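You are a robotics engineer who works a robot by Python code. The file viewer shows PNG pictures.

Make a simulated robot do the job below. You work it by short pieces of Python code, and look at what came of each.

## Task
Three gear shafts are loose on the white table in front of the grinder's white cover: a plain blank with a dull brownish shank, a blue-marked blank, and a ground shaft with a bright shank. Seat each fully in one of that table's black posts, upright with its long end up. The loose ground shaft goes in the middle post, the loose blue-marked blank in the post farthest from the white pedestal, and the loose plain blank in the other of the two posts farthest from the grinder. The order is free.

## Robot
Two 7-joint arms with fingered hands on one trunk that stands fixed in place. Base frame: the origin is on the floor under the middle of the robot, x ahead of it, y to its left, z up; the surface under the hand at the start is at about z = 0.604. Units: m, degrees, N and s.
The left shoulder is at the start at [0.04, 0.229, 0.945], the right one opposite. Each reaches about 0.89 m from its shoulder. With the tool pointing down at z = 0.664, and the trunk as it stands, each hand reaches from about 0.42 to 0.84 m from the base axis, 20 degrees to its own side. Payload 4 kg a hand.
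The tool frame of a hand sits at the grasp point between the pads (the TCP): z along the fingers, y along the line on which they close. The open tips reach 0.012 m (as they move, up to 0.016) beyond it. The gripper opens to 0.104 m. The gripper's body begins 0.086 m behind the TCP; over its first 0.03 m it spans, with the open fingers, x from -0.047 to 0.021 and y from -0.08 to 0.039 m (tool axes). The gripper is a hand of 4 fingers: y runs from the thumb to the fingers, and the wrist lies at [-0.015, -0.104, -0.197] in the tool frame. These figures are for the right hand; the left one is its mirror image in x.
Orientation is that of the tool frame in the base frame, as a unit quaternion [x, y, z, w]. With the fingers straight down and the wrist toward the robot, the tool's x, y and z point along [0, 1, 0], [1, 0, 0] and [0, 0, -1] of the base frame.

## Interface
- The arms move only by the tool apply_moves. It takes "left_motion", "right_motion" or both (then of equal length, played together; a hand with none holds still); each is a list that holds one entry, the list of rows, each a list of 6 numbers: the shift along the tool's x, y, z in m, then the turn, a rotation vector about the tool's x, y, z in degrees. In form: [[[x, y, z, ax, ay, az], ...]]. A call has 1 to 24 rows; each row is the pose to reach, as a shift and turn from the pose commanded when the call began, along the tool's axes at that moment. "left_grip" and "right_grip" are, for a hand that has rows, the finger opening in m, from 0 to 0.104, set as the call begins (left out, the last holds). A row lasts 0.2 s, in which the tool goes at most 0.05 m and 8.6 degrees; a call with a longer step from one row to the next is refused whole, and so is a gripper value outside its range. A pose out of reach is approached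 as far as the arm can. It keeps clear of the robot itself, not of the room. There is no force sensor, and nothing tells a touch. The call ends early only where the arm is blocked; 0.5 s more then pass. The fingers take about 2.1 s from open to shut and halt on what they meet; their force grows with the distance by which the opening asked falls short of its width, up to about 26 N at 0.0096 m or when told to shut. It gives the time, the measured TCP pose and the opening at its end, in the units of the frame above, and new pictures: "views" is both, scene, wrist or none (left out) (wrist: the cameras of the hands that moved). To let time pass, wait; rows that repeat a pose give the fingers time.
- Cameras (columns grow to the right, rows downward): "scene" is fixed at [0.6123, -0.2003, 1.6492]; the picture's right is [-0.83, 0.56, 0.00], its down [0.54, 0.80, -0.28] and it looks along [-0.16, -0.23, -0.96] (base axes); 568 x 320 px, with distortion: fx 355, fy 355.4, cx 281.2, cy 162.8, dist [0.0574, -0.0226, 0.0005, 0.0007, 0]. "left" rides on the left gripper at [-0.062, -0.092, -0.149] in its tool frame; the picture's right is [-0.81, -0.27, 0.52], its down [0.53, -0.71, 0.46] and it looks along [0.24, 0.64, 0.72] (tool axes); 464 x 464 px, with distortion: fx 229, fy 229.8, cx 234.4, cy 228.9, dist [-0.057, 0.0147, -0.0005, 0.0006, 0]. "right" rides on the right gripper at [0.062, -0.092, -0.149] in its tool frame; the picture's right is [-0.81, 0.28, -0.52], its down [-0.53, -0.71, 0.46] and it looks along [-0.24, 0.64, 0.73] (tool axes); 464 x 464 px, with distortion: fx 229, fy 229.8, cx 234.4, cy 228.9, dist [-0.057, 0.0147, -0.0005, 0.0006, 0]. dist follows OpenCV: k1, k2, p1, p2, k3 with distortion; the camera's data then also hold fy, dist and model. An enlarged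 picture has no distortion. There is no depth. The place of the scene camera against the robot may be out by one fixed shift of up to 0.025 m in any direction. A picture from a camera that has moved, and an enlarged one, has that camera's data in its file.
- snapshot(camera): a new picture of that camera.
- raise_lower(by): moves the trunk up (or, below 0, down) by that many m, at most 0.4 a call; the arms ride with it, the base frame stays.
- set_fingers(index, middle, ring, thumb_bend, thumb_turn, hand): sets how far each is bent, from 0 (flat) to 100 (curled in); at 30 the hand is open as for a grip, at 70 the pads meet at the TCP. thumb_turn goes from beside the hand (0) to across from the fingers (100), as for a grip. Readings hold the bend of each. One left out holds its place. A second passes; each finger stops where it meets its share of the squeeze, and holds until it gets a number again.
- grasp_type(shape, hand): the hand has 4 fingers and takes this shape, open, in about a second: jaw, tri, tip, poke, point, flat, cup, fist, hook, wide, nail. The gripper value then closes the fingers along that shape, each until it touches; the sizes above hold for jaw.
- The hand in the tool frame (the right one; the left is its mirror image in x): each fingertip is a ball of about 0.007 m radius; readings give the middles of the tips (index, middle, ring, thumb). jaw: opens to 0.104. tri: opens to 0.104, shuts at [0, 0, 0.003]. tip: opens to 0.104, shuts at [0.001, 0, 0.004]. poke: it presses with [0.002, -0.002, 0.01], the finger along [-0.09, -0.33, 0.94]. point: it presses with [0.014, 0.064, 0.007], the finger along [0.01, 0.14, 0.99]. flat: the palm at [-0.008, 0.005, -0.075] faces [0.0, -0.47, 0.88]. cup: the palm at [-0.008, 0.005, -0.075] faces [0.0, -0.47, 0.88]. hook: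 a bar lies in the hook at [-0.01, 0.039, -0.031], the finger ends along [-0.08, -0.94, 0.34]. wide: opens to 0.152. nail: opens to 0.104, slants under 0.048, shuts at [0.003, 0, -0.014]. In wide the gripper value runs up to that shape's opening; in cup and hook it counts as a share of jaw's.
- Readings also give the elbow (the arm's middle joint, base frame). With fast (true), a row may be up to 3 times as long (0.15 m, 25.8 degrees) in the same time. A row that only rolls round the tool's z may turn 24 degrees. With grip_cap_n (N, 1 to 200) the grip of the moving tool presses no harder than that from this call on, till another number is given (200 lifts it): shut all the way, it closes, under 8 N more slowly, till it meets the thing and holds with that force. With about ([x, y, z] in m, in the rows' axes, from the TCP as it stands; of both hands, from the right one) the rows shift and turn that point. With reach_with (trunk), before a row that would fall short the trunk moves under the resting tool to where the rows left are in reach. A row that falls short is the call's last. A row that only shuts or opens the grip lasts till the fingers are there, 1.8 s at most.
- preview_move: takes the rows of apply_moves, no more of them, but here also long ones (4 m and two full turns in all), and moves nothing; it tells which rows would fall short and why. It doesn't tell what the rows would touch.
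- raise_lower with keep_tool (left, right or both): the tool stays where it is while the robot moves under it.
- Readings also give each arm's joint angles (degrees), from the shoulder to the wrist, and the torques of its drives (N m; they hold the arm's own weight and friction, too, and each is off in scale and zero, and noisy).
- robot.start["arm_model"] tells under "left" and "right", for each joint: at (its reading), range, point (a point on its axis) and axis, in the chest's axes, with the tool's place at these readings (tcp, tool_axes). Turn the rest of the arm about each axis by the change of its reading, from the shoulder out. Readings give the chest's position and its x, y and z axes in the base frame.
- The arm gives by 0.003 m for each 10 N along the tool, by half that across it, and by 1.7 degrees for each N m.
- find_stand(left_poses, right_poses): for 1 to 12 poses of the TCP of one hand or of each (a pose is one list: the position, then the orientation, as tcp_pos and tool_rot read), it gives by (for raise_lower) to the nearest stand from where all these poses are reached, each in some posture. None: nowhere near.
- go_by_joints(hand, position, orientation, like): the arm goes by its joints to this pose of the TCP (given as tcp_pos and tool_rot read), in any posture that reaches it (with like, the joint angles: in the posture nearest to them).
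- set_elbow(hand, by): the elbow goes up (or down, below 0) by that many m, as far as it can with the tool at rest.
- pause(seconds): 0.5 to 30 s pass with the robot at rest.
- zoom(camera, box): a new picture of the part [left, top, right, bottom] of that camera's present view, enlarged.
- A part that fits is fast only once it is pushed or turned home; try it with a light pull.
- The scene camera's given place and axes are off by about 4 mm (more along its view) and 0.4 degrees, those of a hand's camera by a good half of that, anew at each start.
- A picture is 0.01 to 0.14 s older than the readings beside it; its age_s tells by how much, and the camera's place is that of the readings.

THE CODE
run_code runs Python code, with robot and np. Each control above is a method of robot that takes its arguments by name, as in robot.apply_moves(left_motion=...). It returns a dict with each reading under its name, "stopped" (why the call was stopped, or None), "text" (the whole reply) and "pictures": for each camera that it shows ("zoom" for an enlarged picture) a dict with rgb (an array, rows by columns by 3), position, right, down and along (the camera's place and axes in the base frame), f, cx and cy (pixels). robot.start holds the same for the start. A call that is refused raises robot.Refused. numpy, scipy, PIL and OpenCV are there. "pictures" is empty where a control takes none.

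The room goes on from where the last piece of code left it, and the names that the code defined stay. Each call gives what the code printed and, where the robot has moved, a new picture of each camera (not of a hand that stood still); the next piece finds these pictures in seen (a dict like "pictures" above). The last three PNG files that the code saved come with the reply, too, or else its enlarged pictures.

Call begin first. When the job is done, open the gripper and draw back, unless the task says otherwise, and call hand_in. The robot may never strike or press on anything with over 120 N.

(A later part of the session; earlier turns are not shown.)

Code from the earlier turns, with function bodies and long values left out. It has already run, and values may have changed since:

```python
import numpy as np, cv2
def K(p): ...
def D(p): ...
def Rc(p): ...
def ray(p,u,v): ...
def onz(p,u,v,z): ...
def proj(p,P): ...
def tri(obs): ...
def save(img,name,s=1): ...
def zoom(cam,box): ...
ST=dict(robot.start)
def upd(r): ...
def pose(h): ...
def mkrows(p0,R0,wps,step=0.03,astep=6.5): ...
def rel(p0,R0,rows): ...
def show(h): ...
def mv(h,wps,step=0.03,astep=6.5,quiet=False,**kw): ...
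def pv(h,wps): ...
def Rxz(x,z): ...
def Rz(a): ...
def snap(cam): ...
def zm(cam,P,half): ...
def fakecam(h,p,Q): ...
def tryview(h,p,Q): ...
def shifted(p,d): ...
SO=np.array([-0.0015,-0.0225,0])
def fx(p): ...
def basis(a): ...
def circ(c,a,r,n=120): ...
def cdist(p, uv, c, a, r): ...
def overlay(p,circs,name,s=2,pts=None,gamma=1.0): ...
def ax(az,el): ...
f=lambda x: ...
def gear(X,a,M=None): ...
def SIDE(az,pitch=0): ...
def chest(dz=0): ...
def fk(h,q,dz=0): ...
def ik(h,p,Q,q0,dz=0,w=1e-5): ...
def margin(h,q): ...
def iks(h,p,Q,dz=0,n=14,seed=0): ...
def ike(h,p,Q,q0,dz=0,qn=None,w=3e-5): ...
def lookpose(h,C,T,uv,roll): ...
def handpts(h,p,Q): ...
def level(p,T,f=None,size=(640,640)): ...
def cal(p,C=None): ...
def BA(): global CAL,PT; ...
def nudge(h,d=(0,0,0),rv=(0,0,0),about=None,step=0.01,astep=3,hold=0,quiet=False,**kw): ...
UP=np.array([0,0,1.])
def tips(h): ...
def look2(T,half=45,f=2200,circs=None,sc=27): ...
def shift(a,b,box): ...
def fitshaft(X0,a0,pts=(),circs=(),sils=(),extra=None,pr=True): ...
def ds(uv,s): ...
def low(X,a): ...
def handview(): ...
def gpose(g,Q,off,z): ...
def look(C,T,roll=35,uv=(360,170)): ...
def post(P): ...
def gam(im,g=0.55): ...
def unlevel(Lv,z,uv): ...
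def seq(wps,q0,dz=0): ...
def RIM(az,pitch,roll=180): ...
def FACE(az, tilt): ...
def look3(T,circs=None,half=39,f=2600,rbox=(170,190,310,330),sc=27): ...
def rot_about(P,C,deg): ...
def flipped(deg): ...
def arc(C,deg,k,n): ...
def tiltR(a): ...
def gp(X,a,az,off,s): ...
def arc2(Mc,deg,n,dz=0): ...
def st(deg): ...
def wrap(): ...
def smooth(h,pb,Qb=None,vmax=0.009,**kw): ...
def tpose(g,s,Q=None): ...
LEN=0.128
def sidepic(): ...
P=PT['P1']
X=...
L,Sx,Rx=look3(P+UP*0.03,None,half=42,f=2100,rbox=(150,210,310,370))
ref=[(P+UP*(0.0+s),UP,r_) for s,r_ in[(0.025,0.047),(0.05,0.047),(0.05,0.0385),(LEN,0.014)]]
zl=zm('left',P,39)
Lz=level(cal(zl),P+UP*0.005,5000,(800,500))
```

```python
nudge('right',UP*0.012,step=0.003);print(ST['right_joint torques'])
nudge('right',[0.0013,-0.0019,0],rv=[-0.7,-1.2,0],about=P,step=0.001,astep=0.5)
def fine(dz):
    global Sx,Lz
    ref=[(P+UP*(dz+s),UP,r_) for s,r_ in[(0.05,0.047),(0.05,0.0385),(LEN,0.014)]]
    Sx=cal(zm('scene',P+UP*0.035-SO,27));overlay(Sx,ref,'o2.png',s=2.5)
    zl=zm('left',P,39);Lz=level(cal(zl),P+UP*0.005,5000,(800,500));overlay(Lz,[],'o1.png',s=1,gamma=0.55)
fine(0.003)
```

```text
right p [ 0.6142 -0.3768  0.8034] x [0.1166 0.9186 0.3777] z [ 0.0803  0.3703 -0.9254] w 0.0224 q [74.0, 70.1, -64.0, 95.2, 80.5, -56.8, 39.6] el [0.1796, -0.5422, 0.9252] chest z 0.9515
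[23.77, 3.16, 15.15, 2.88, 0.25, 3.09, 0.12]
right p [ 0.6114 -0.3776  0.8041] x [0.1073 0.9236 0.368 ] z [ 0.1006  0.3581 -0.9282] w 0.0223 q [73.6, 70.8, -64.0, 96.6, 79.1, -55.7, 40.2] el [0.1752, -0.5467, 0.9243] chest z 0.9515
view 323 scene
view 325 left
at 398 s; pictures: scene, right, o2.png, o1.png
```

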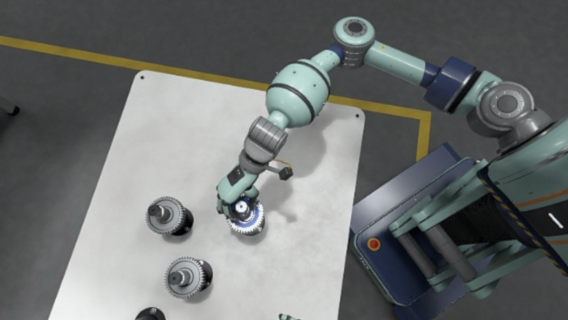

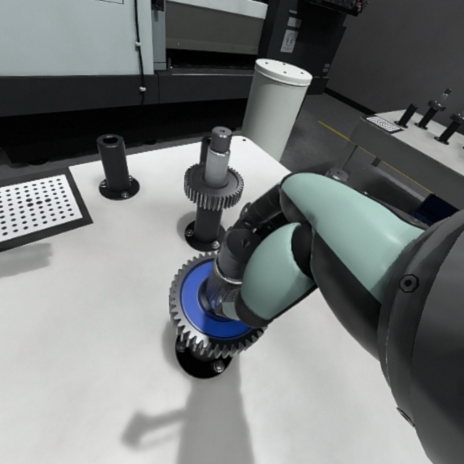

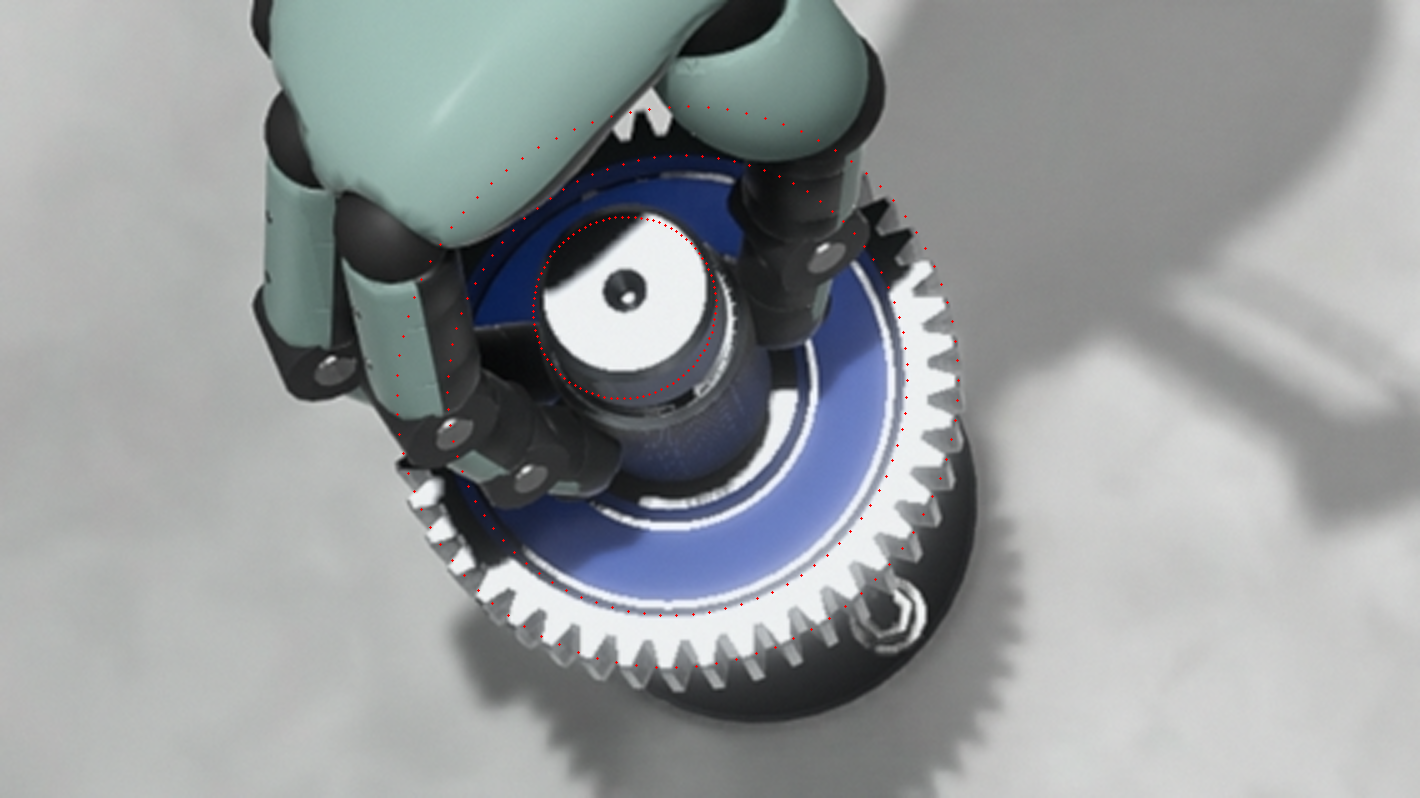

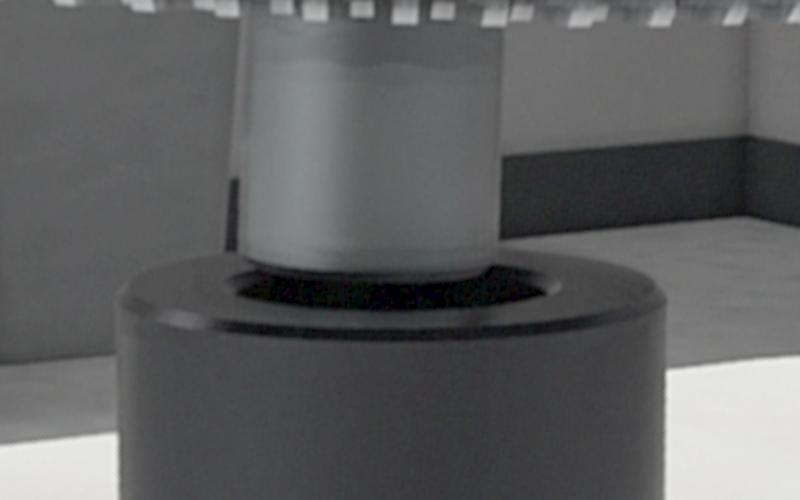

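```python
nudge('right',[-0.0016,-0.0013,0],step=0.001,hold=1)
fine(0.003)
```

```text
right p [ 0.6123 -0.3785  0.804 ] x [0.11   0.9233 0.368 ] z [ 0.1012  0.3579 -0.9283] w 0.0218 q [73.5, 71.0, -63.9, 96.6, 79.3, -55.6, 39.9] el [0.1763, -0.5468, 0.9283] chest z 0.9515
view 327 scene
view 329 left
at 399 s; pictures: scene, o2.png, o1.png
```

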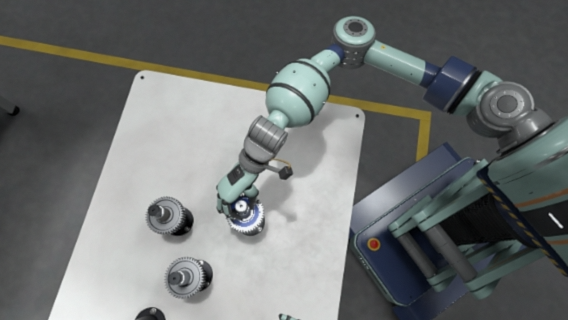

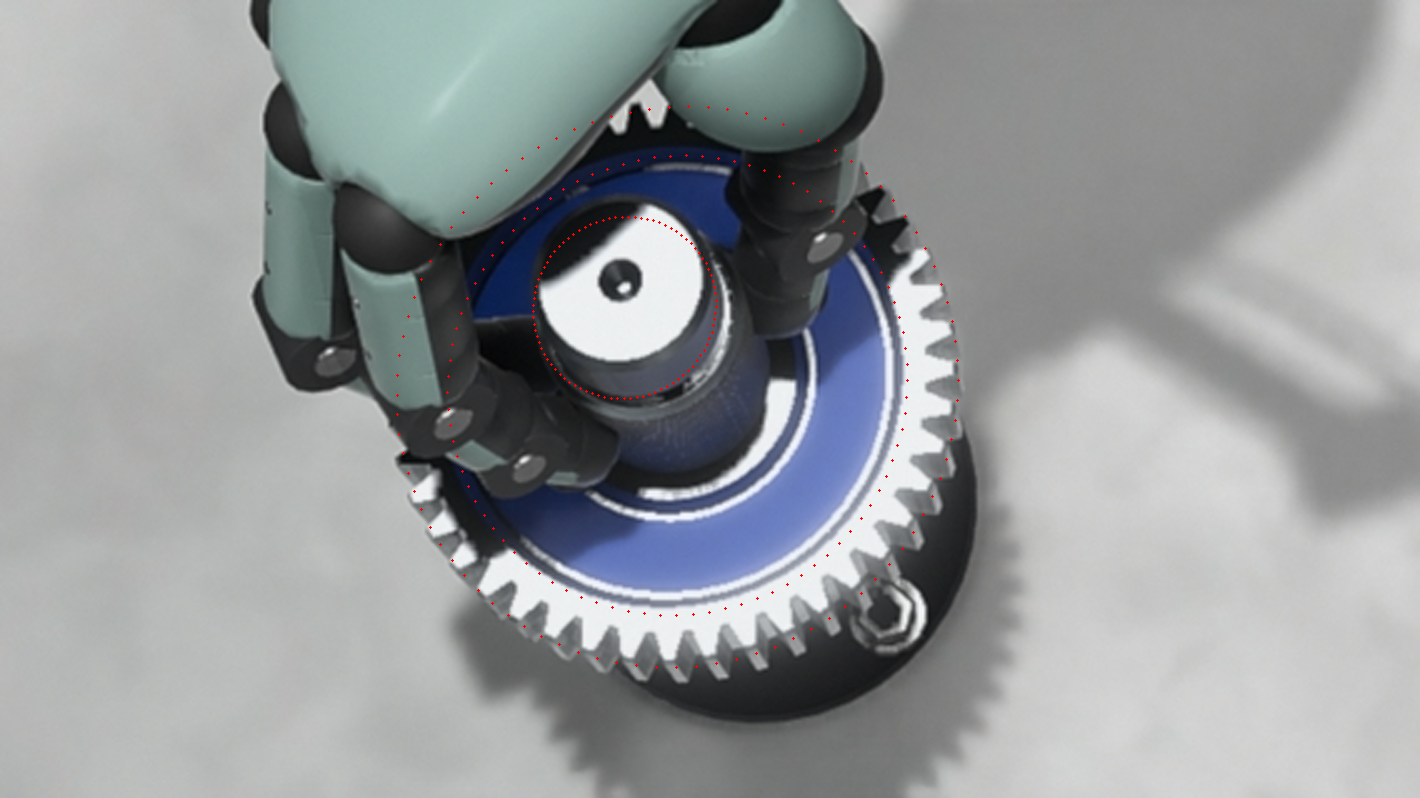

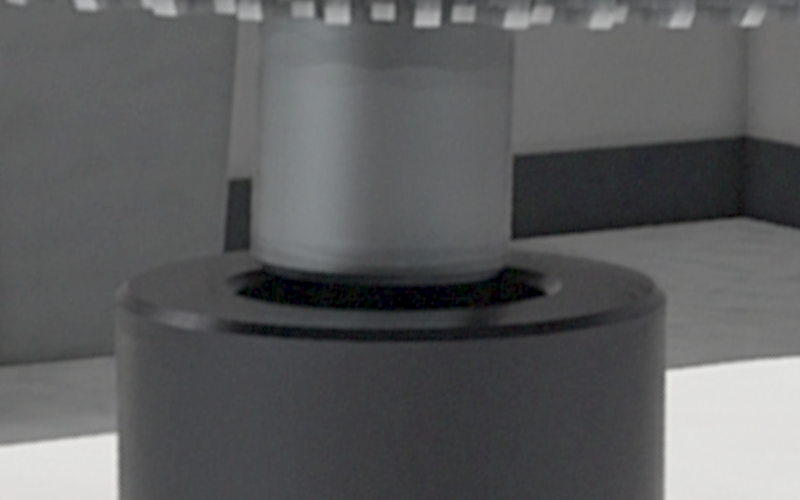

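```python
nudge('right',[-0.0006,-0.0003,-0.005],step=0.0015);print(ST['right_joint torques'])
nudge('right',[0,0,-0.008],step=0.002);print(ST['right_joint torques'])
L,Sx,Rx=look3(P+UP*0.03,None,half=42,f=2100,rbox=(150,210,310,370))
```

```text
right p [ 0.61   -0.3788  0.7993] x [0.11   0.9233 0.368 ] z [ 0.1012  0.3579 -0.9283] w 0.0218 q [73.0, 71.2, -64.1, 96.8, 79.1, -55.0, 40.1] el [0.1781, -0.5468, 0.9272] chest z 0.9515
[23.01, 2.24, 15.33, 1.85, 0.34, 2.96, 0.15]
right p [ 0.6102 -0.3774  0.7897] x [0.1087 0.9234 0.3682] z [ 0.101   0.3583 -0.9281] w 0.0218 q [71.9, 71.3, -64.3, 97.0, 78.6, -53.8, 40.2] el [0.1734, -0.5473, 0.9245] chest z 0.9515
[23.28, 2.77, 14.54, 1.68, 0.18, 2.96, 0.13]
view 331 left
view 333 scene
at 402 s; pictures: scene, right, o1.png, o2.png, o3.png
```

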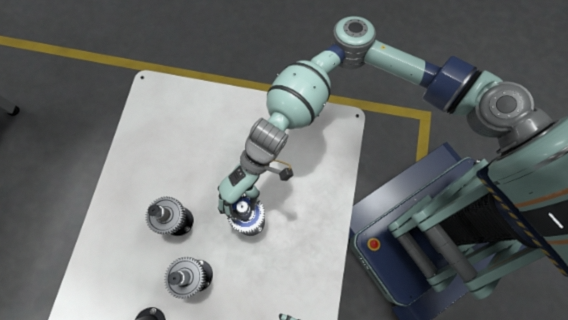

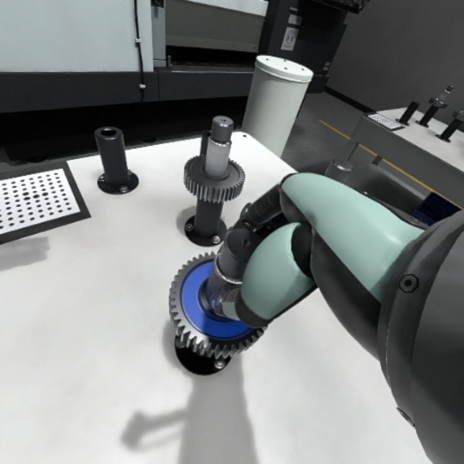

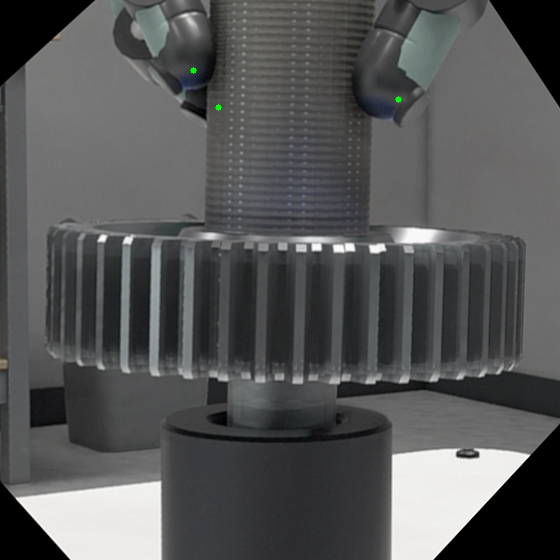

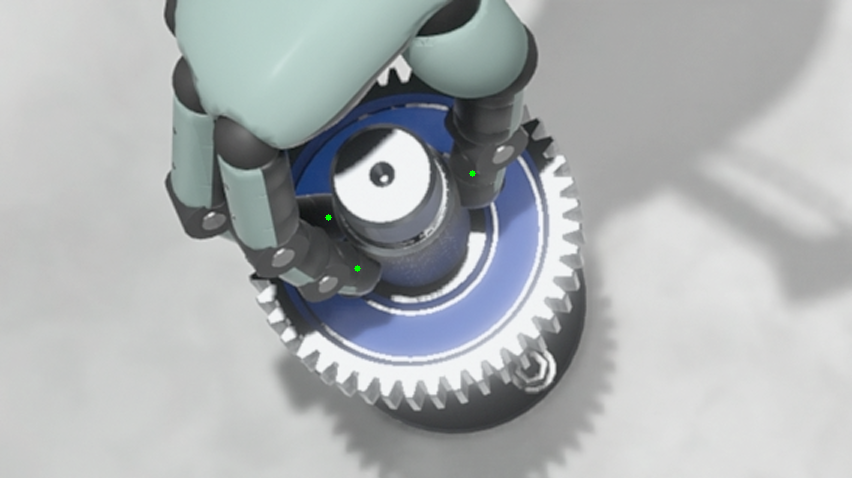

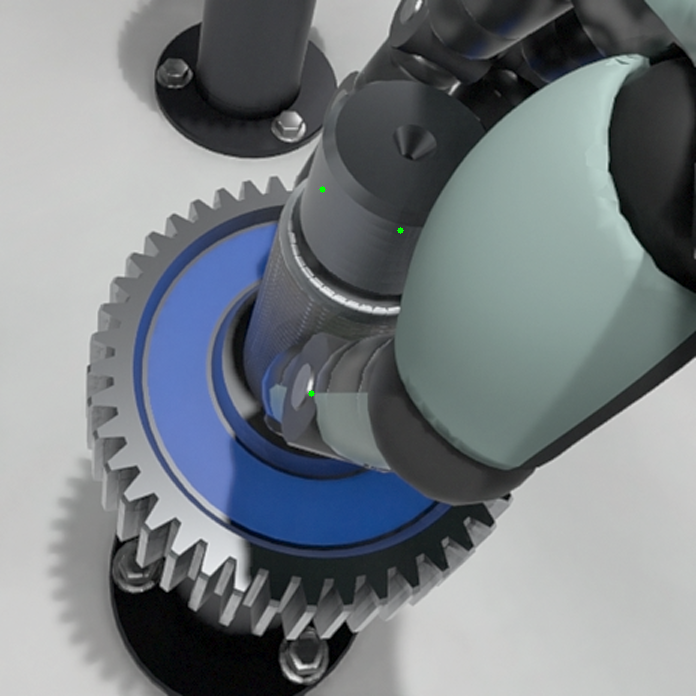

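```python
nudge('right',[0.0016,0.0012,-0.012],step=0.003);print(ST['right_joint torques'])
for i in range(4):
    nudge('right',[0.0002,0.0002,-0.003],step=0.002);print(ST['right_joint torques'])
    if ST['right_joint torques'][5]<1.4:break
L,Sx,Rx=look3(P+UP*0.03,[gear(P-UP*0.025,UP)[i] for i in(2,3,6)],half=42,f=2100,rbox=(150,210,310,370))
```

```text
right p [ 0.6134 -0.3765  0.7803] x [0.1087 0.9234 0.3682] z [ 0.101   0.3583 -0.9281] w 0.0221 q [70.9, 70.8, -64.6, 96.5, 77.8, -52.6, 40.3] el [0.1747, -0.545, 0.9204] chest z 0.9515
[22.61, 2.95, 14.71, 2.57, 0.19, 3.13, 0.21]
right p [ 0.6125 -0.376   0.7776] x [0.1087 0.9234 0.3682] z [ 0.101   0.3583 -0.9281] w 0.0221 q [70.6, 70.9, -64.6, 96.5, 77.7, -52.3, 40.4] el [0.1751, -0.5451, 0.9198] chest z 0.9516
[21.18, 3.12, 13.74, 1.8, 0.15, 2.72, 0.02]
right p [ 0.613  -0.3764  0.7773] x [0.1067 0.9236 0.3681] z [ 0.1034  0.3579 -0.928 ] w 0.0222 q [70.5, 70.8, -64.6, 96.6, 77.6, -52.0, 40.4] el [0.1751, -0.5451, 0.9198] chest z 0.9516
[18.79, 5.14, 11.43, 2.26, -0.06, 1.83, -0.06]
right p [ 0.6148 -0.3764  0.7768] x [0.1066 0.9241 0.3669] z [ 0.1047  0.3565 -0.9284] w 0.0222 q [70.2, 70.8, -64.6, 96.5, 77.6, -51.7, 40.3] el [0.1751, -0.5451, 0.9198] chest z 0.951
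[14.82, 3.87, 8.36, 0.83, -0.32, 1.02, -0.14]
view 335 left
view 337 scene
at 405 s; pictures: scene, right, o1.png, o2.png, o3.png
```

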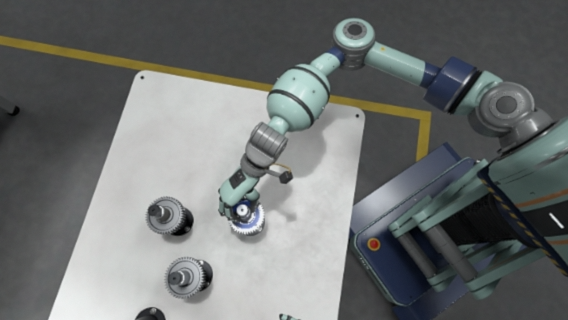

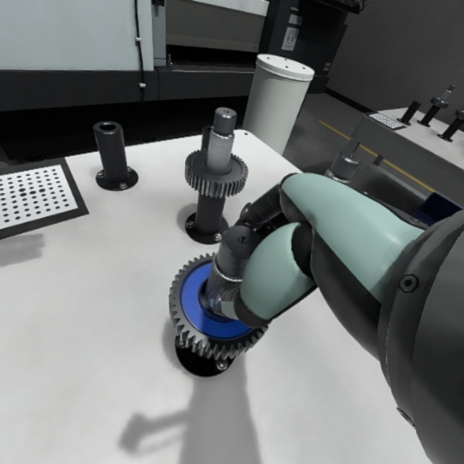

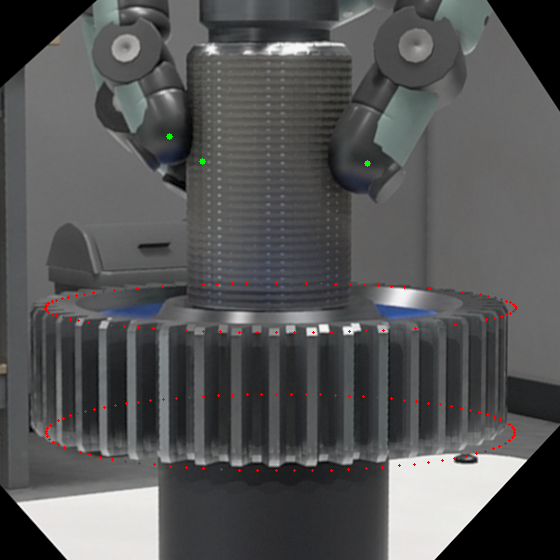

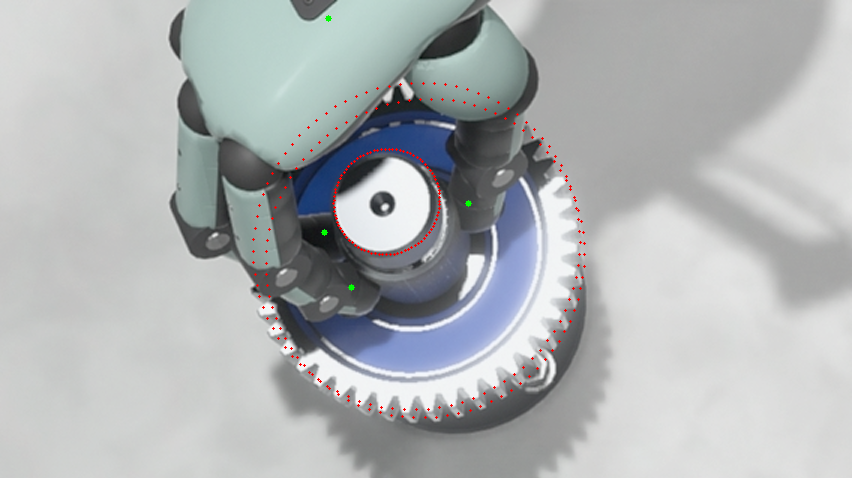

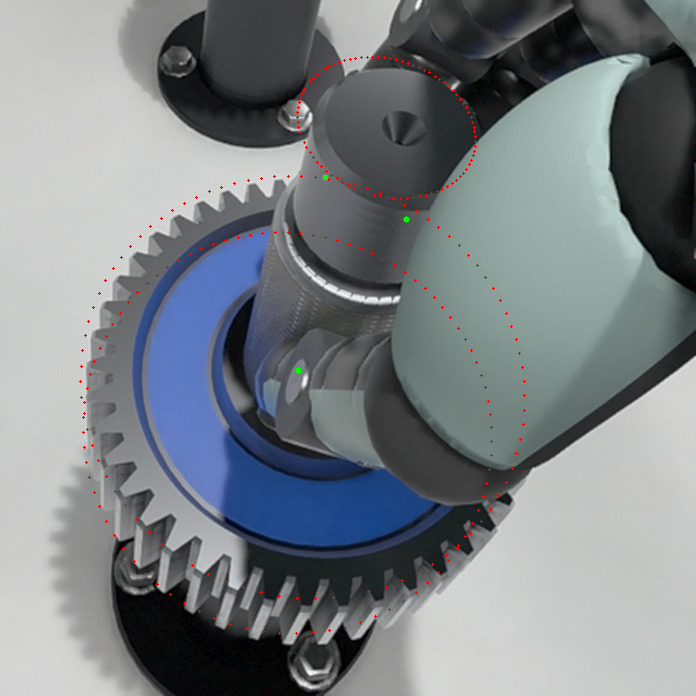

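```python
nudge('right',hold=8,right_grip=0.075);print(ST['right_joint torques'])
nudge('right',UP*0.11,step=0.012)
mv('right',([0.42,-0.58,0.95],SIDE(82,70)),right_grip=0.104)
p,Q=look([0.50,0.10,0.714],[0.72,-0.40,0.72],roll=50);pv('left',(p,Q));mv('left',(p,Q))
ims=[]
for n in('P3','P2','P1'):
    Pn=PT[n];z=cal(zm('left',Pn+UP*0.04,39));d=np.linalg.norm(Pn-z['position']);Lv=level(z,Pn+UP*0.04,3600*d,(420,560));ims.append(gam(Lv['rgb'],0.6))
save(np.hstack(ims),'o1.png')
```

```text
right p [ 0.614  -0.3782  0.7698] x [0.1066 0.9241 0.3669] z [ 0.1047  0.3565 -0.9284] w 0.0746 q [69.7, 70.6, -64.8, 96.2, 77.3, -51.2, 40.3] el [0.176, -0.5434, 0.9155] chest z 0.951
[13.78, 3.04, 7.15, 1.35, 0.09, 0.79, -0.27]
right p [ 0.6135 -0.3767  0.8791] x [0.1066 0.9241 0.3669] z [ 0.1047  0.3565 -0.9284] w 0.0746 q [80.6, 68.2, -60.1, 93.7, 81.6, -65.9, 38.9] el [0.1921, -0.5381, 0.9456] chest z 0.955
right p [ 0.4191 -0.5821  0.9498] x [0.1328 0.9292 0.3449] z [ 0.0508  0.3411 -0.9386] w 0.0978 q [81.6, 96.7, -50.8, 87.2, 106.5, -81.9, 9.1] el [0.0258, -0.5748, 0.9706] chest z 0.949
left tcp [0.6549 0.0058 0.7534] minz 0.6827761933812444
every row is in reach
left fingertips at the last pose, as now bent (base frame): [[0.655, -0.034, 0.795], [0.666, -0.025, 0.803], [0.674, -0.013, 0.814], [0.655, 0.043, 0.707]]
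left p [0.6555 0.0066 0.7532] x [0.6403 0.6103 0.4665] z [ 0.7678 -0.4888 -0.4143] w 0.1037 q [37.0, 26.1, -42.0, 92.9, 105.6, -12.2, -88.9] el [0.2485, 0.362, 0.7091] chest z 0.949
view 339 left
view 341 left
view 343 left
at 418 s; pictures: scene, right, left, o1.png
```

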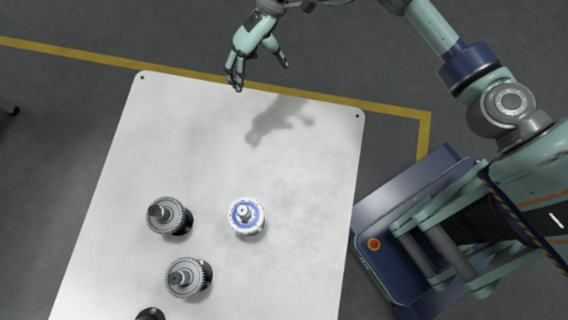

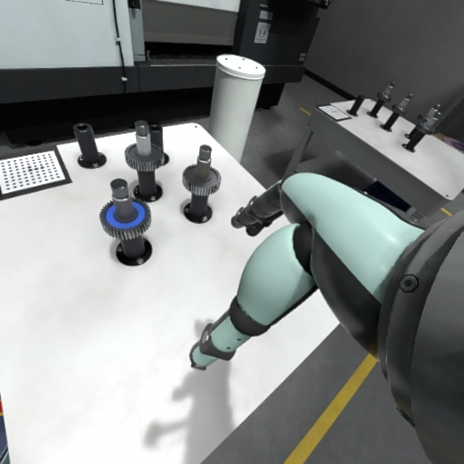

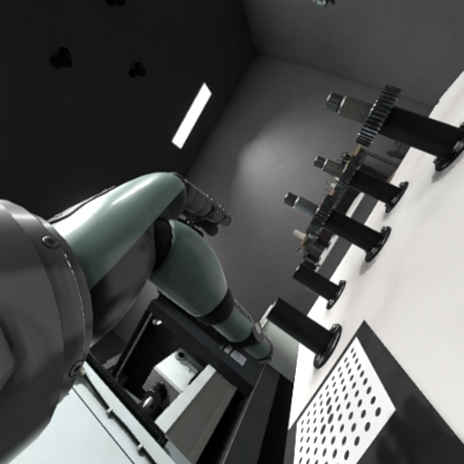

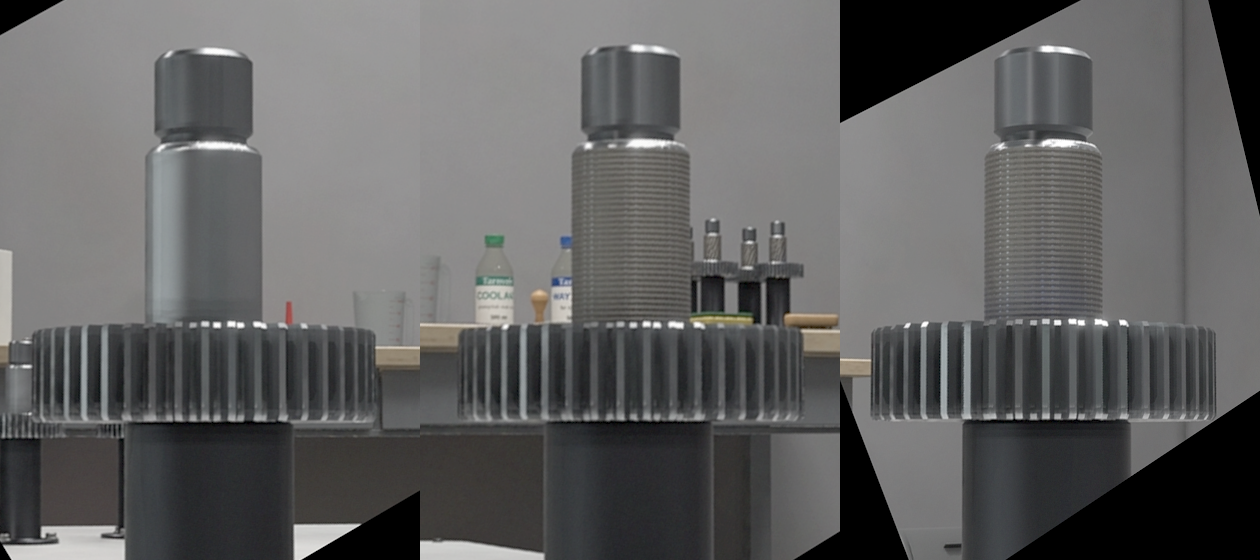

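```python
nudge('left',[-0.03,0.05,0.18],step=0.025)
upd(robot.pause(seconds=3));show('right')
z=zoom('scene',[110,175,340,305])
```

```text
left p [0.6264 0.0582 0.9333] x [0.6433 0.6077 0.4656] z [ 0.7653 -0.4939 -0.4127] w 0.1037 q [88.8, 51.8, -89.0, 109.7, 128.5, 10.7, -68.3] el [0.2785, 0.4837, 0.9472] chest z 0.9491
right p [ 0.4195 -0.5817  0.9496] x [0.1331 0.9297 0.3435] z [ 0.0494  0.3399 -0.9392] w 0.0978 q [84.6, 96.4, -53.2, 87.2, 105.9, -82.3, 9.3] el [0.0304, -0.5753, 0.9707] chest z 0.9492
at 425 s; pictures: scene, left, 692_zoom.png
```

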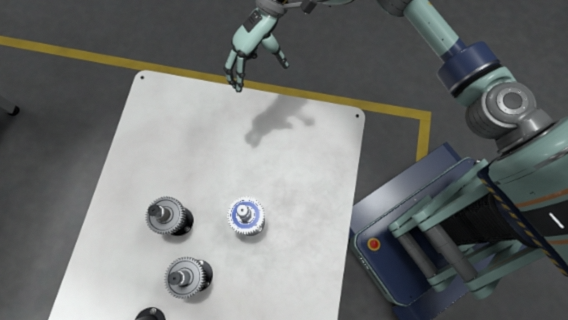

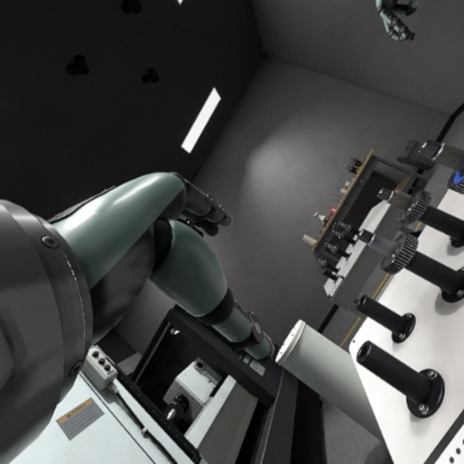

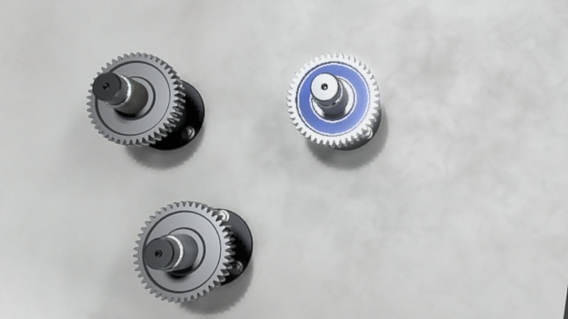

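Request:
hand_in()

```text
Handed in.
```

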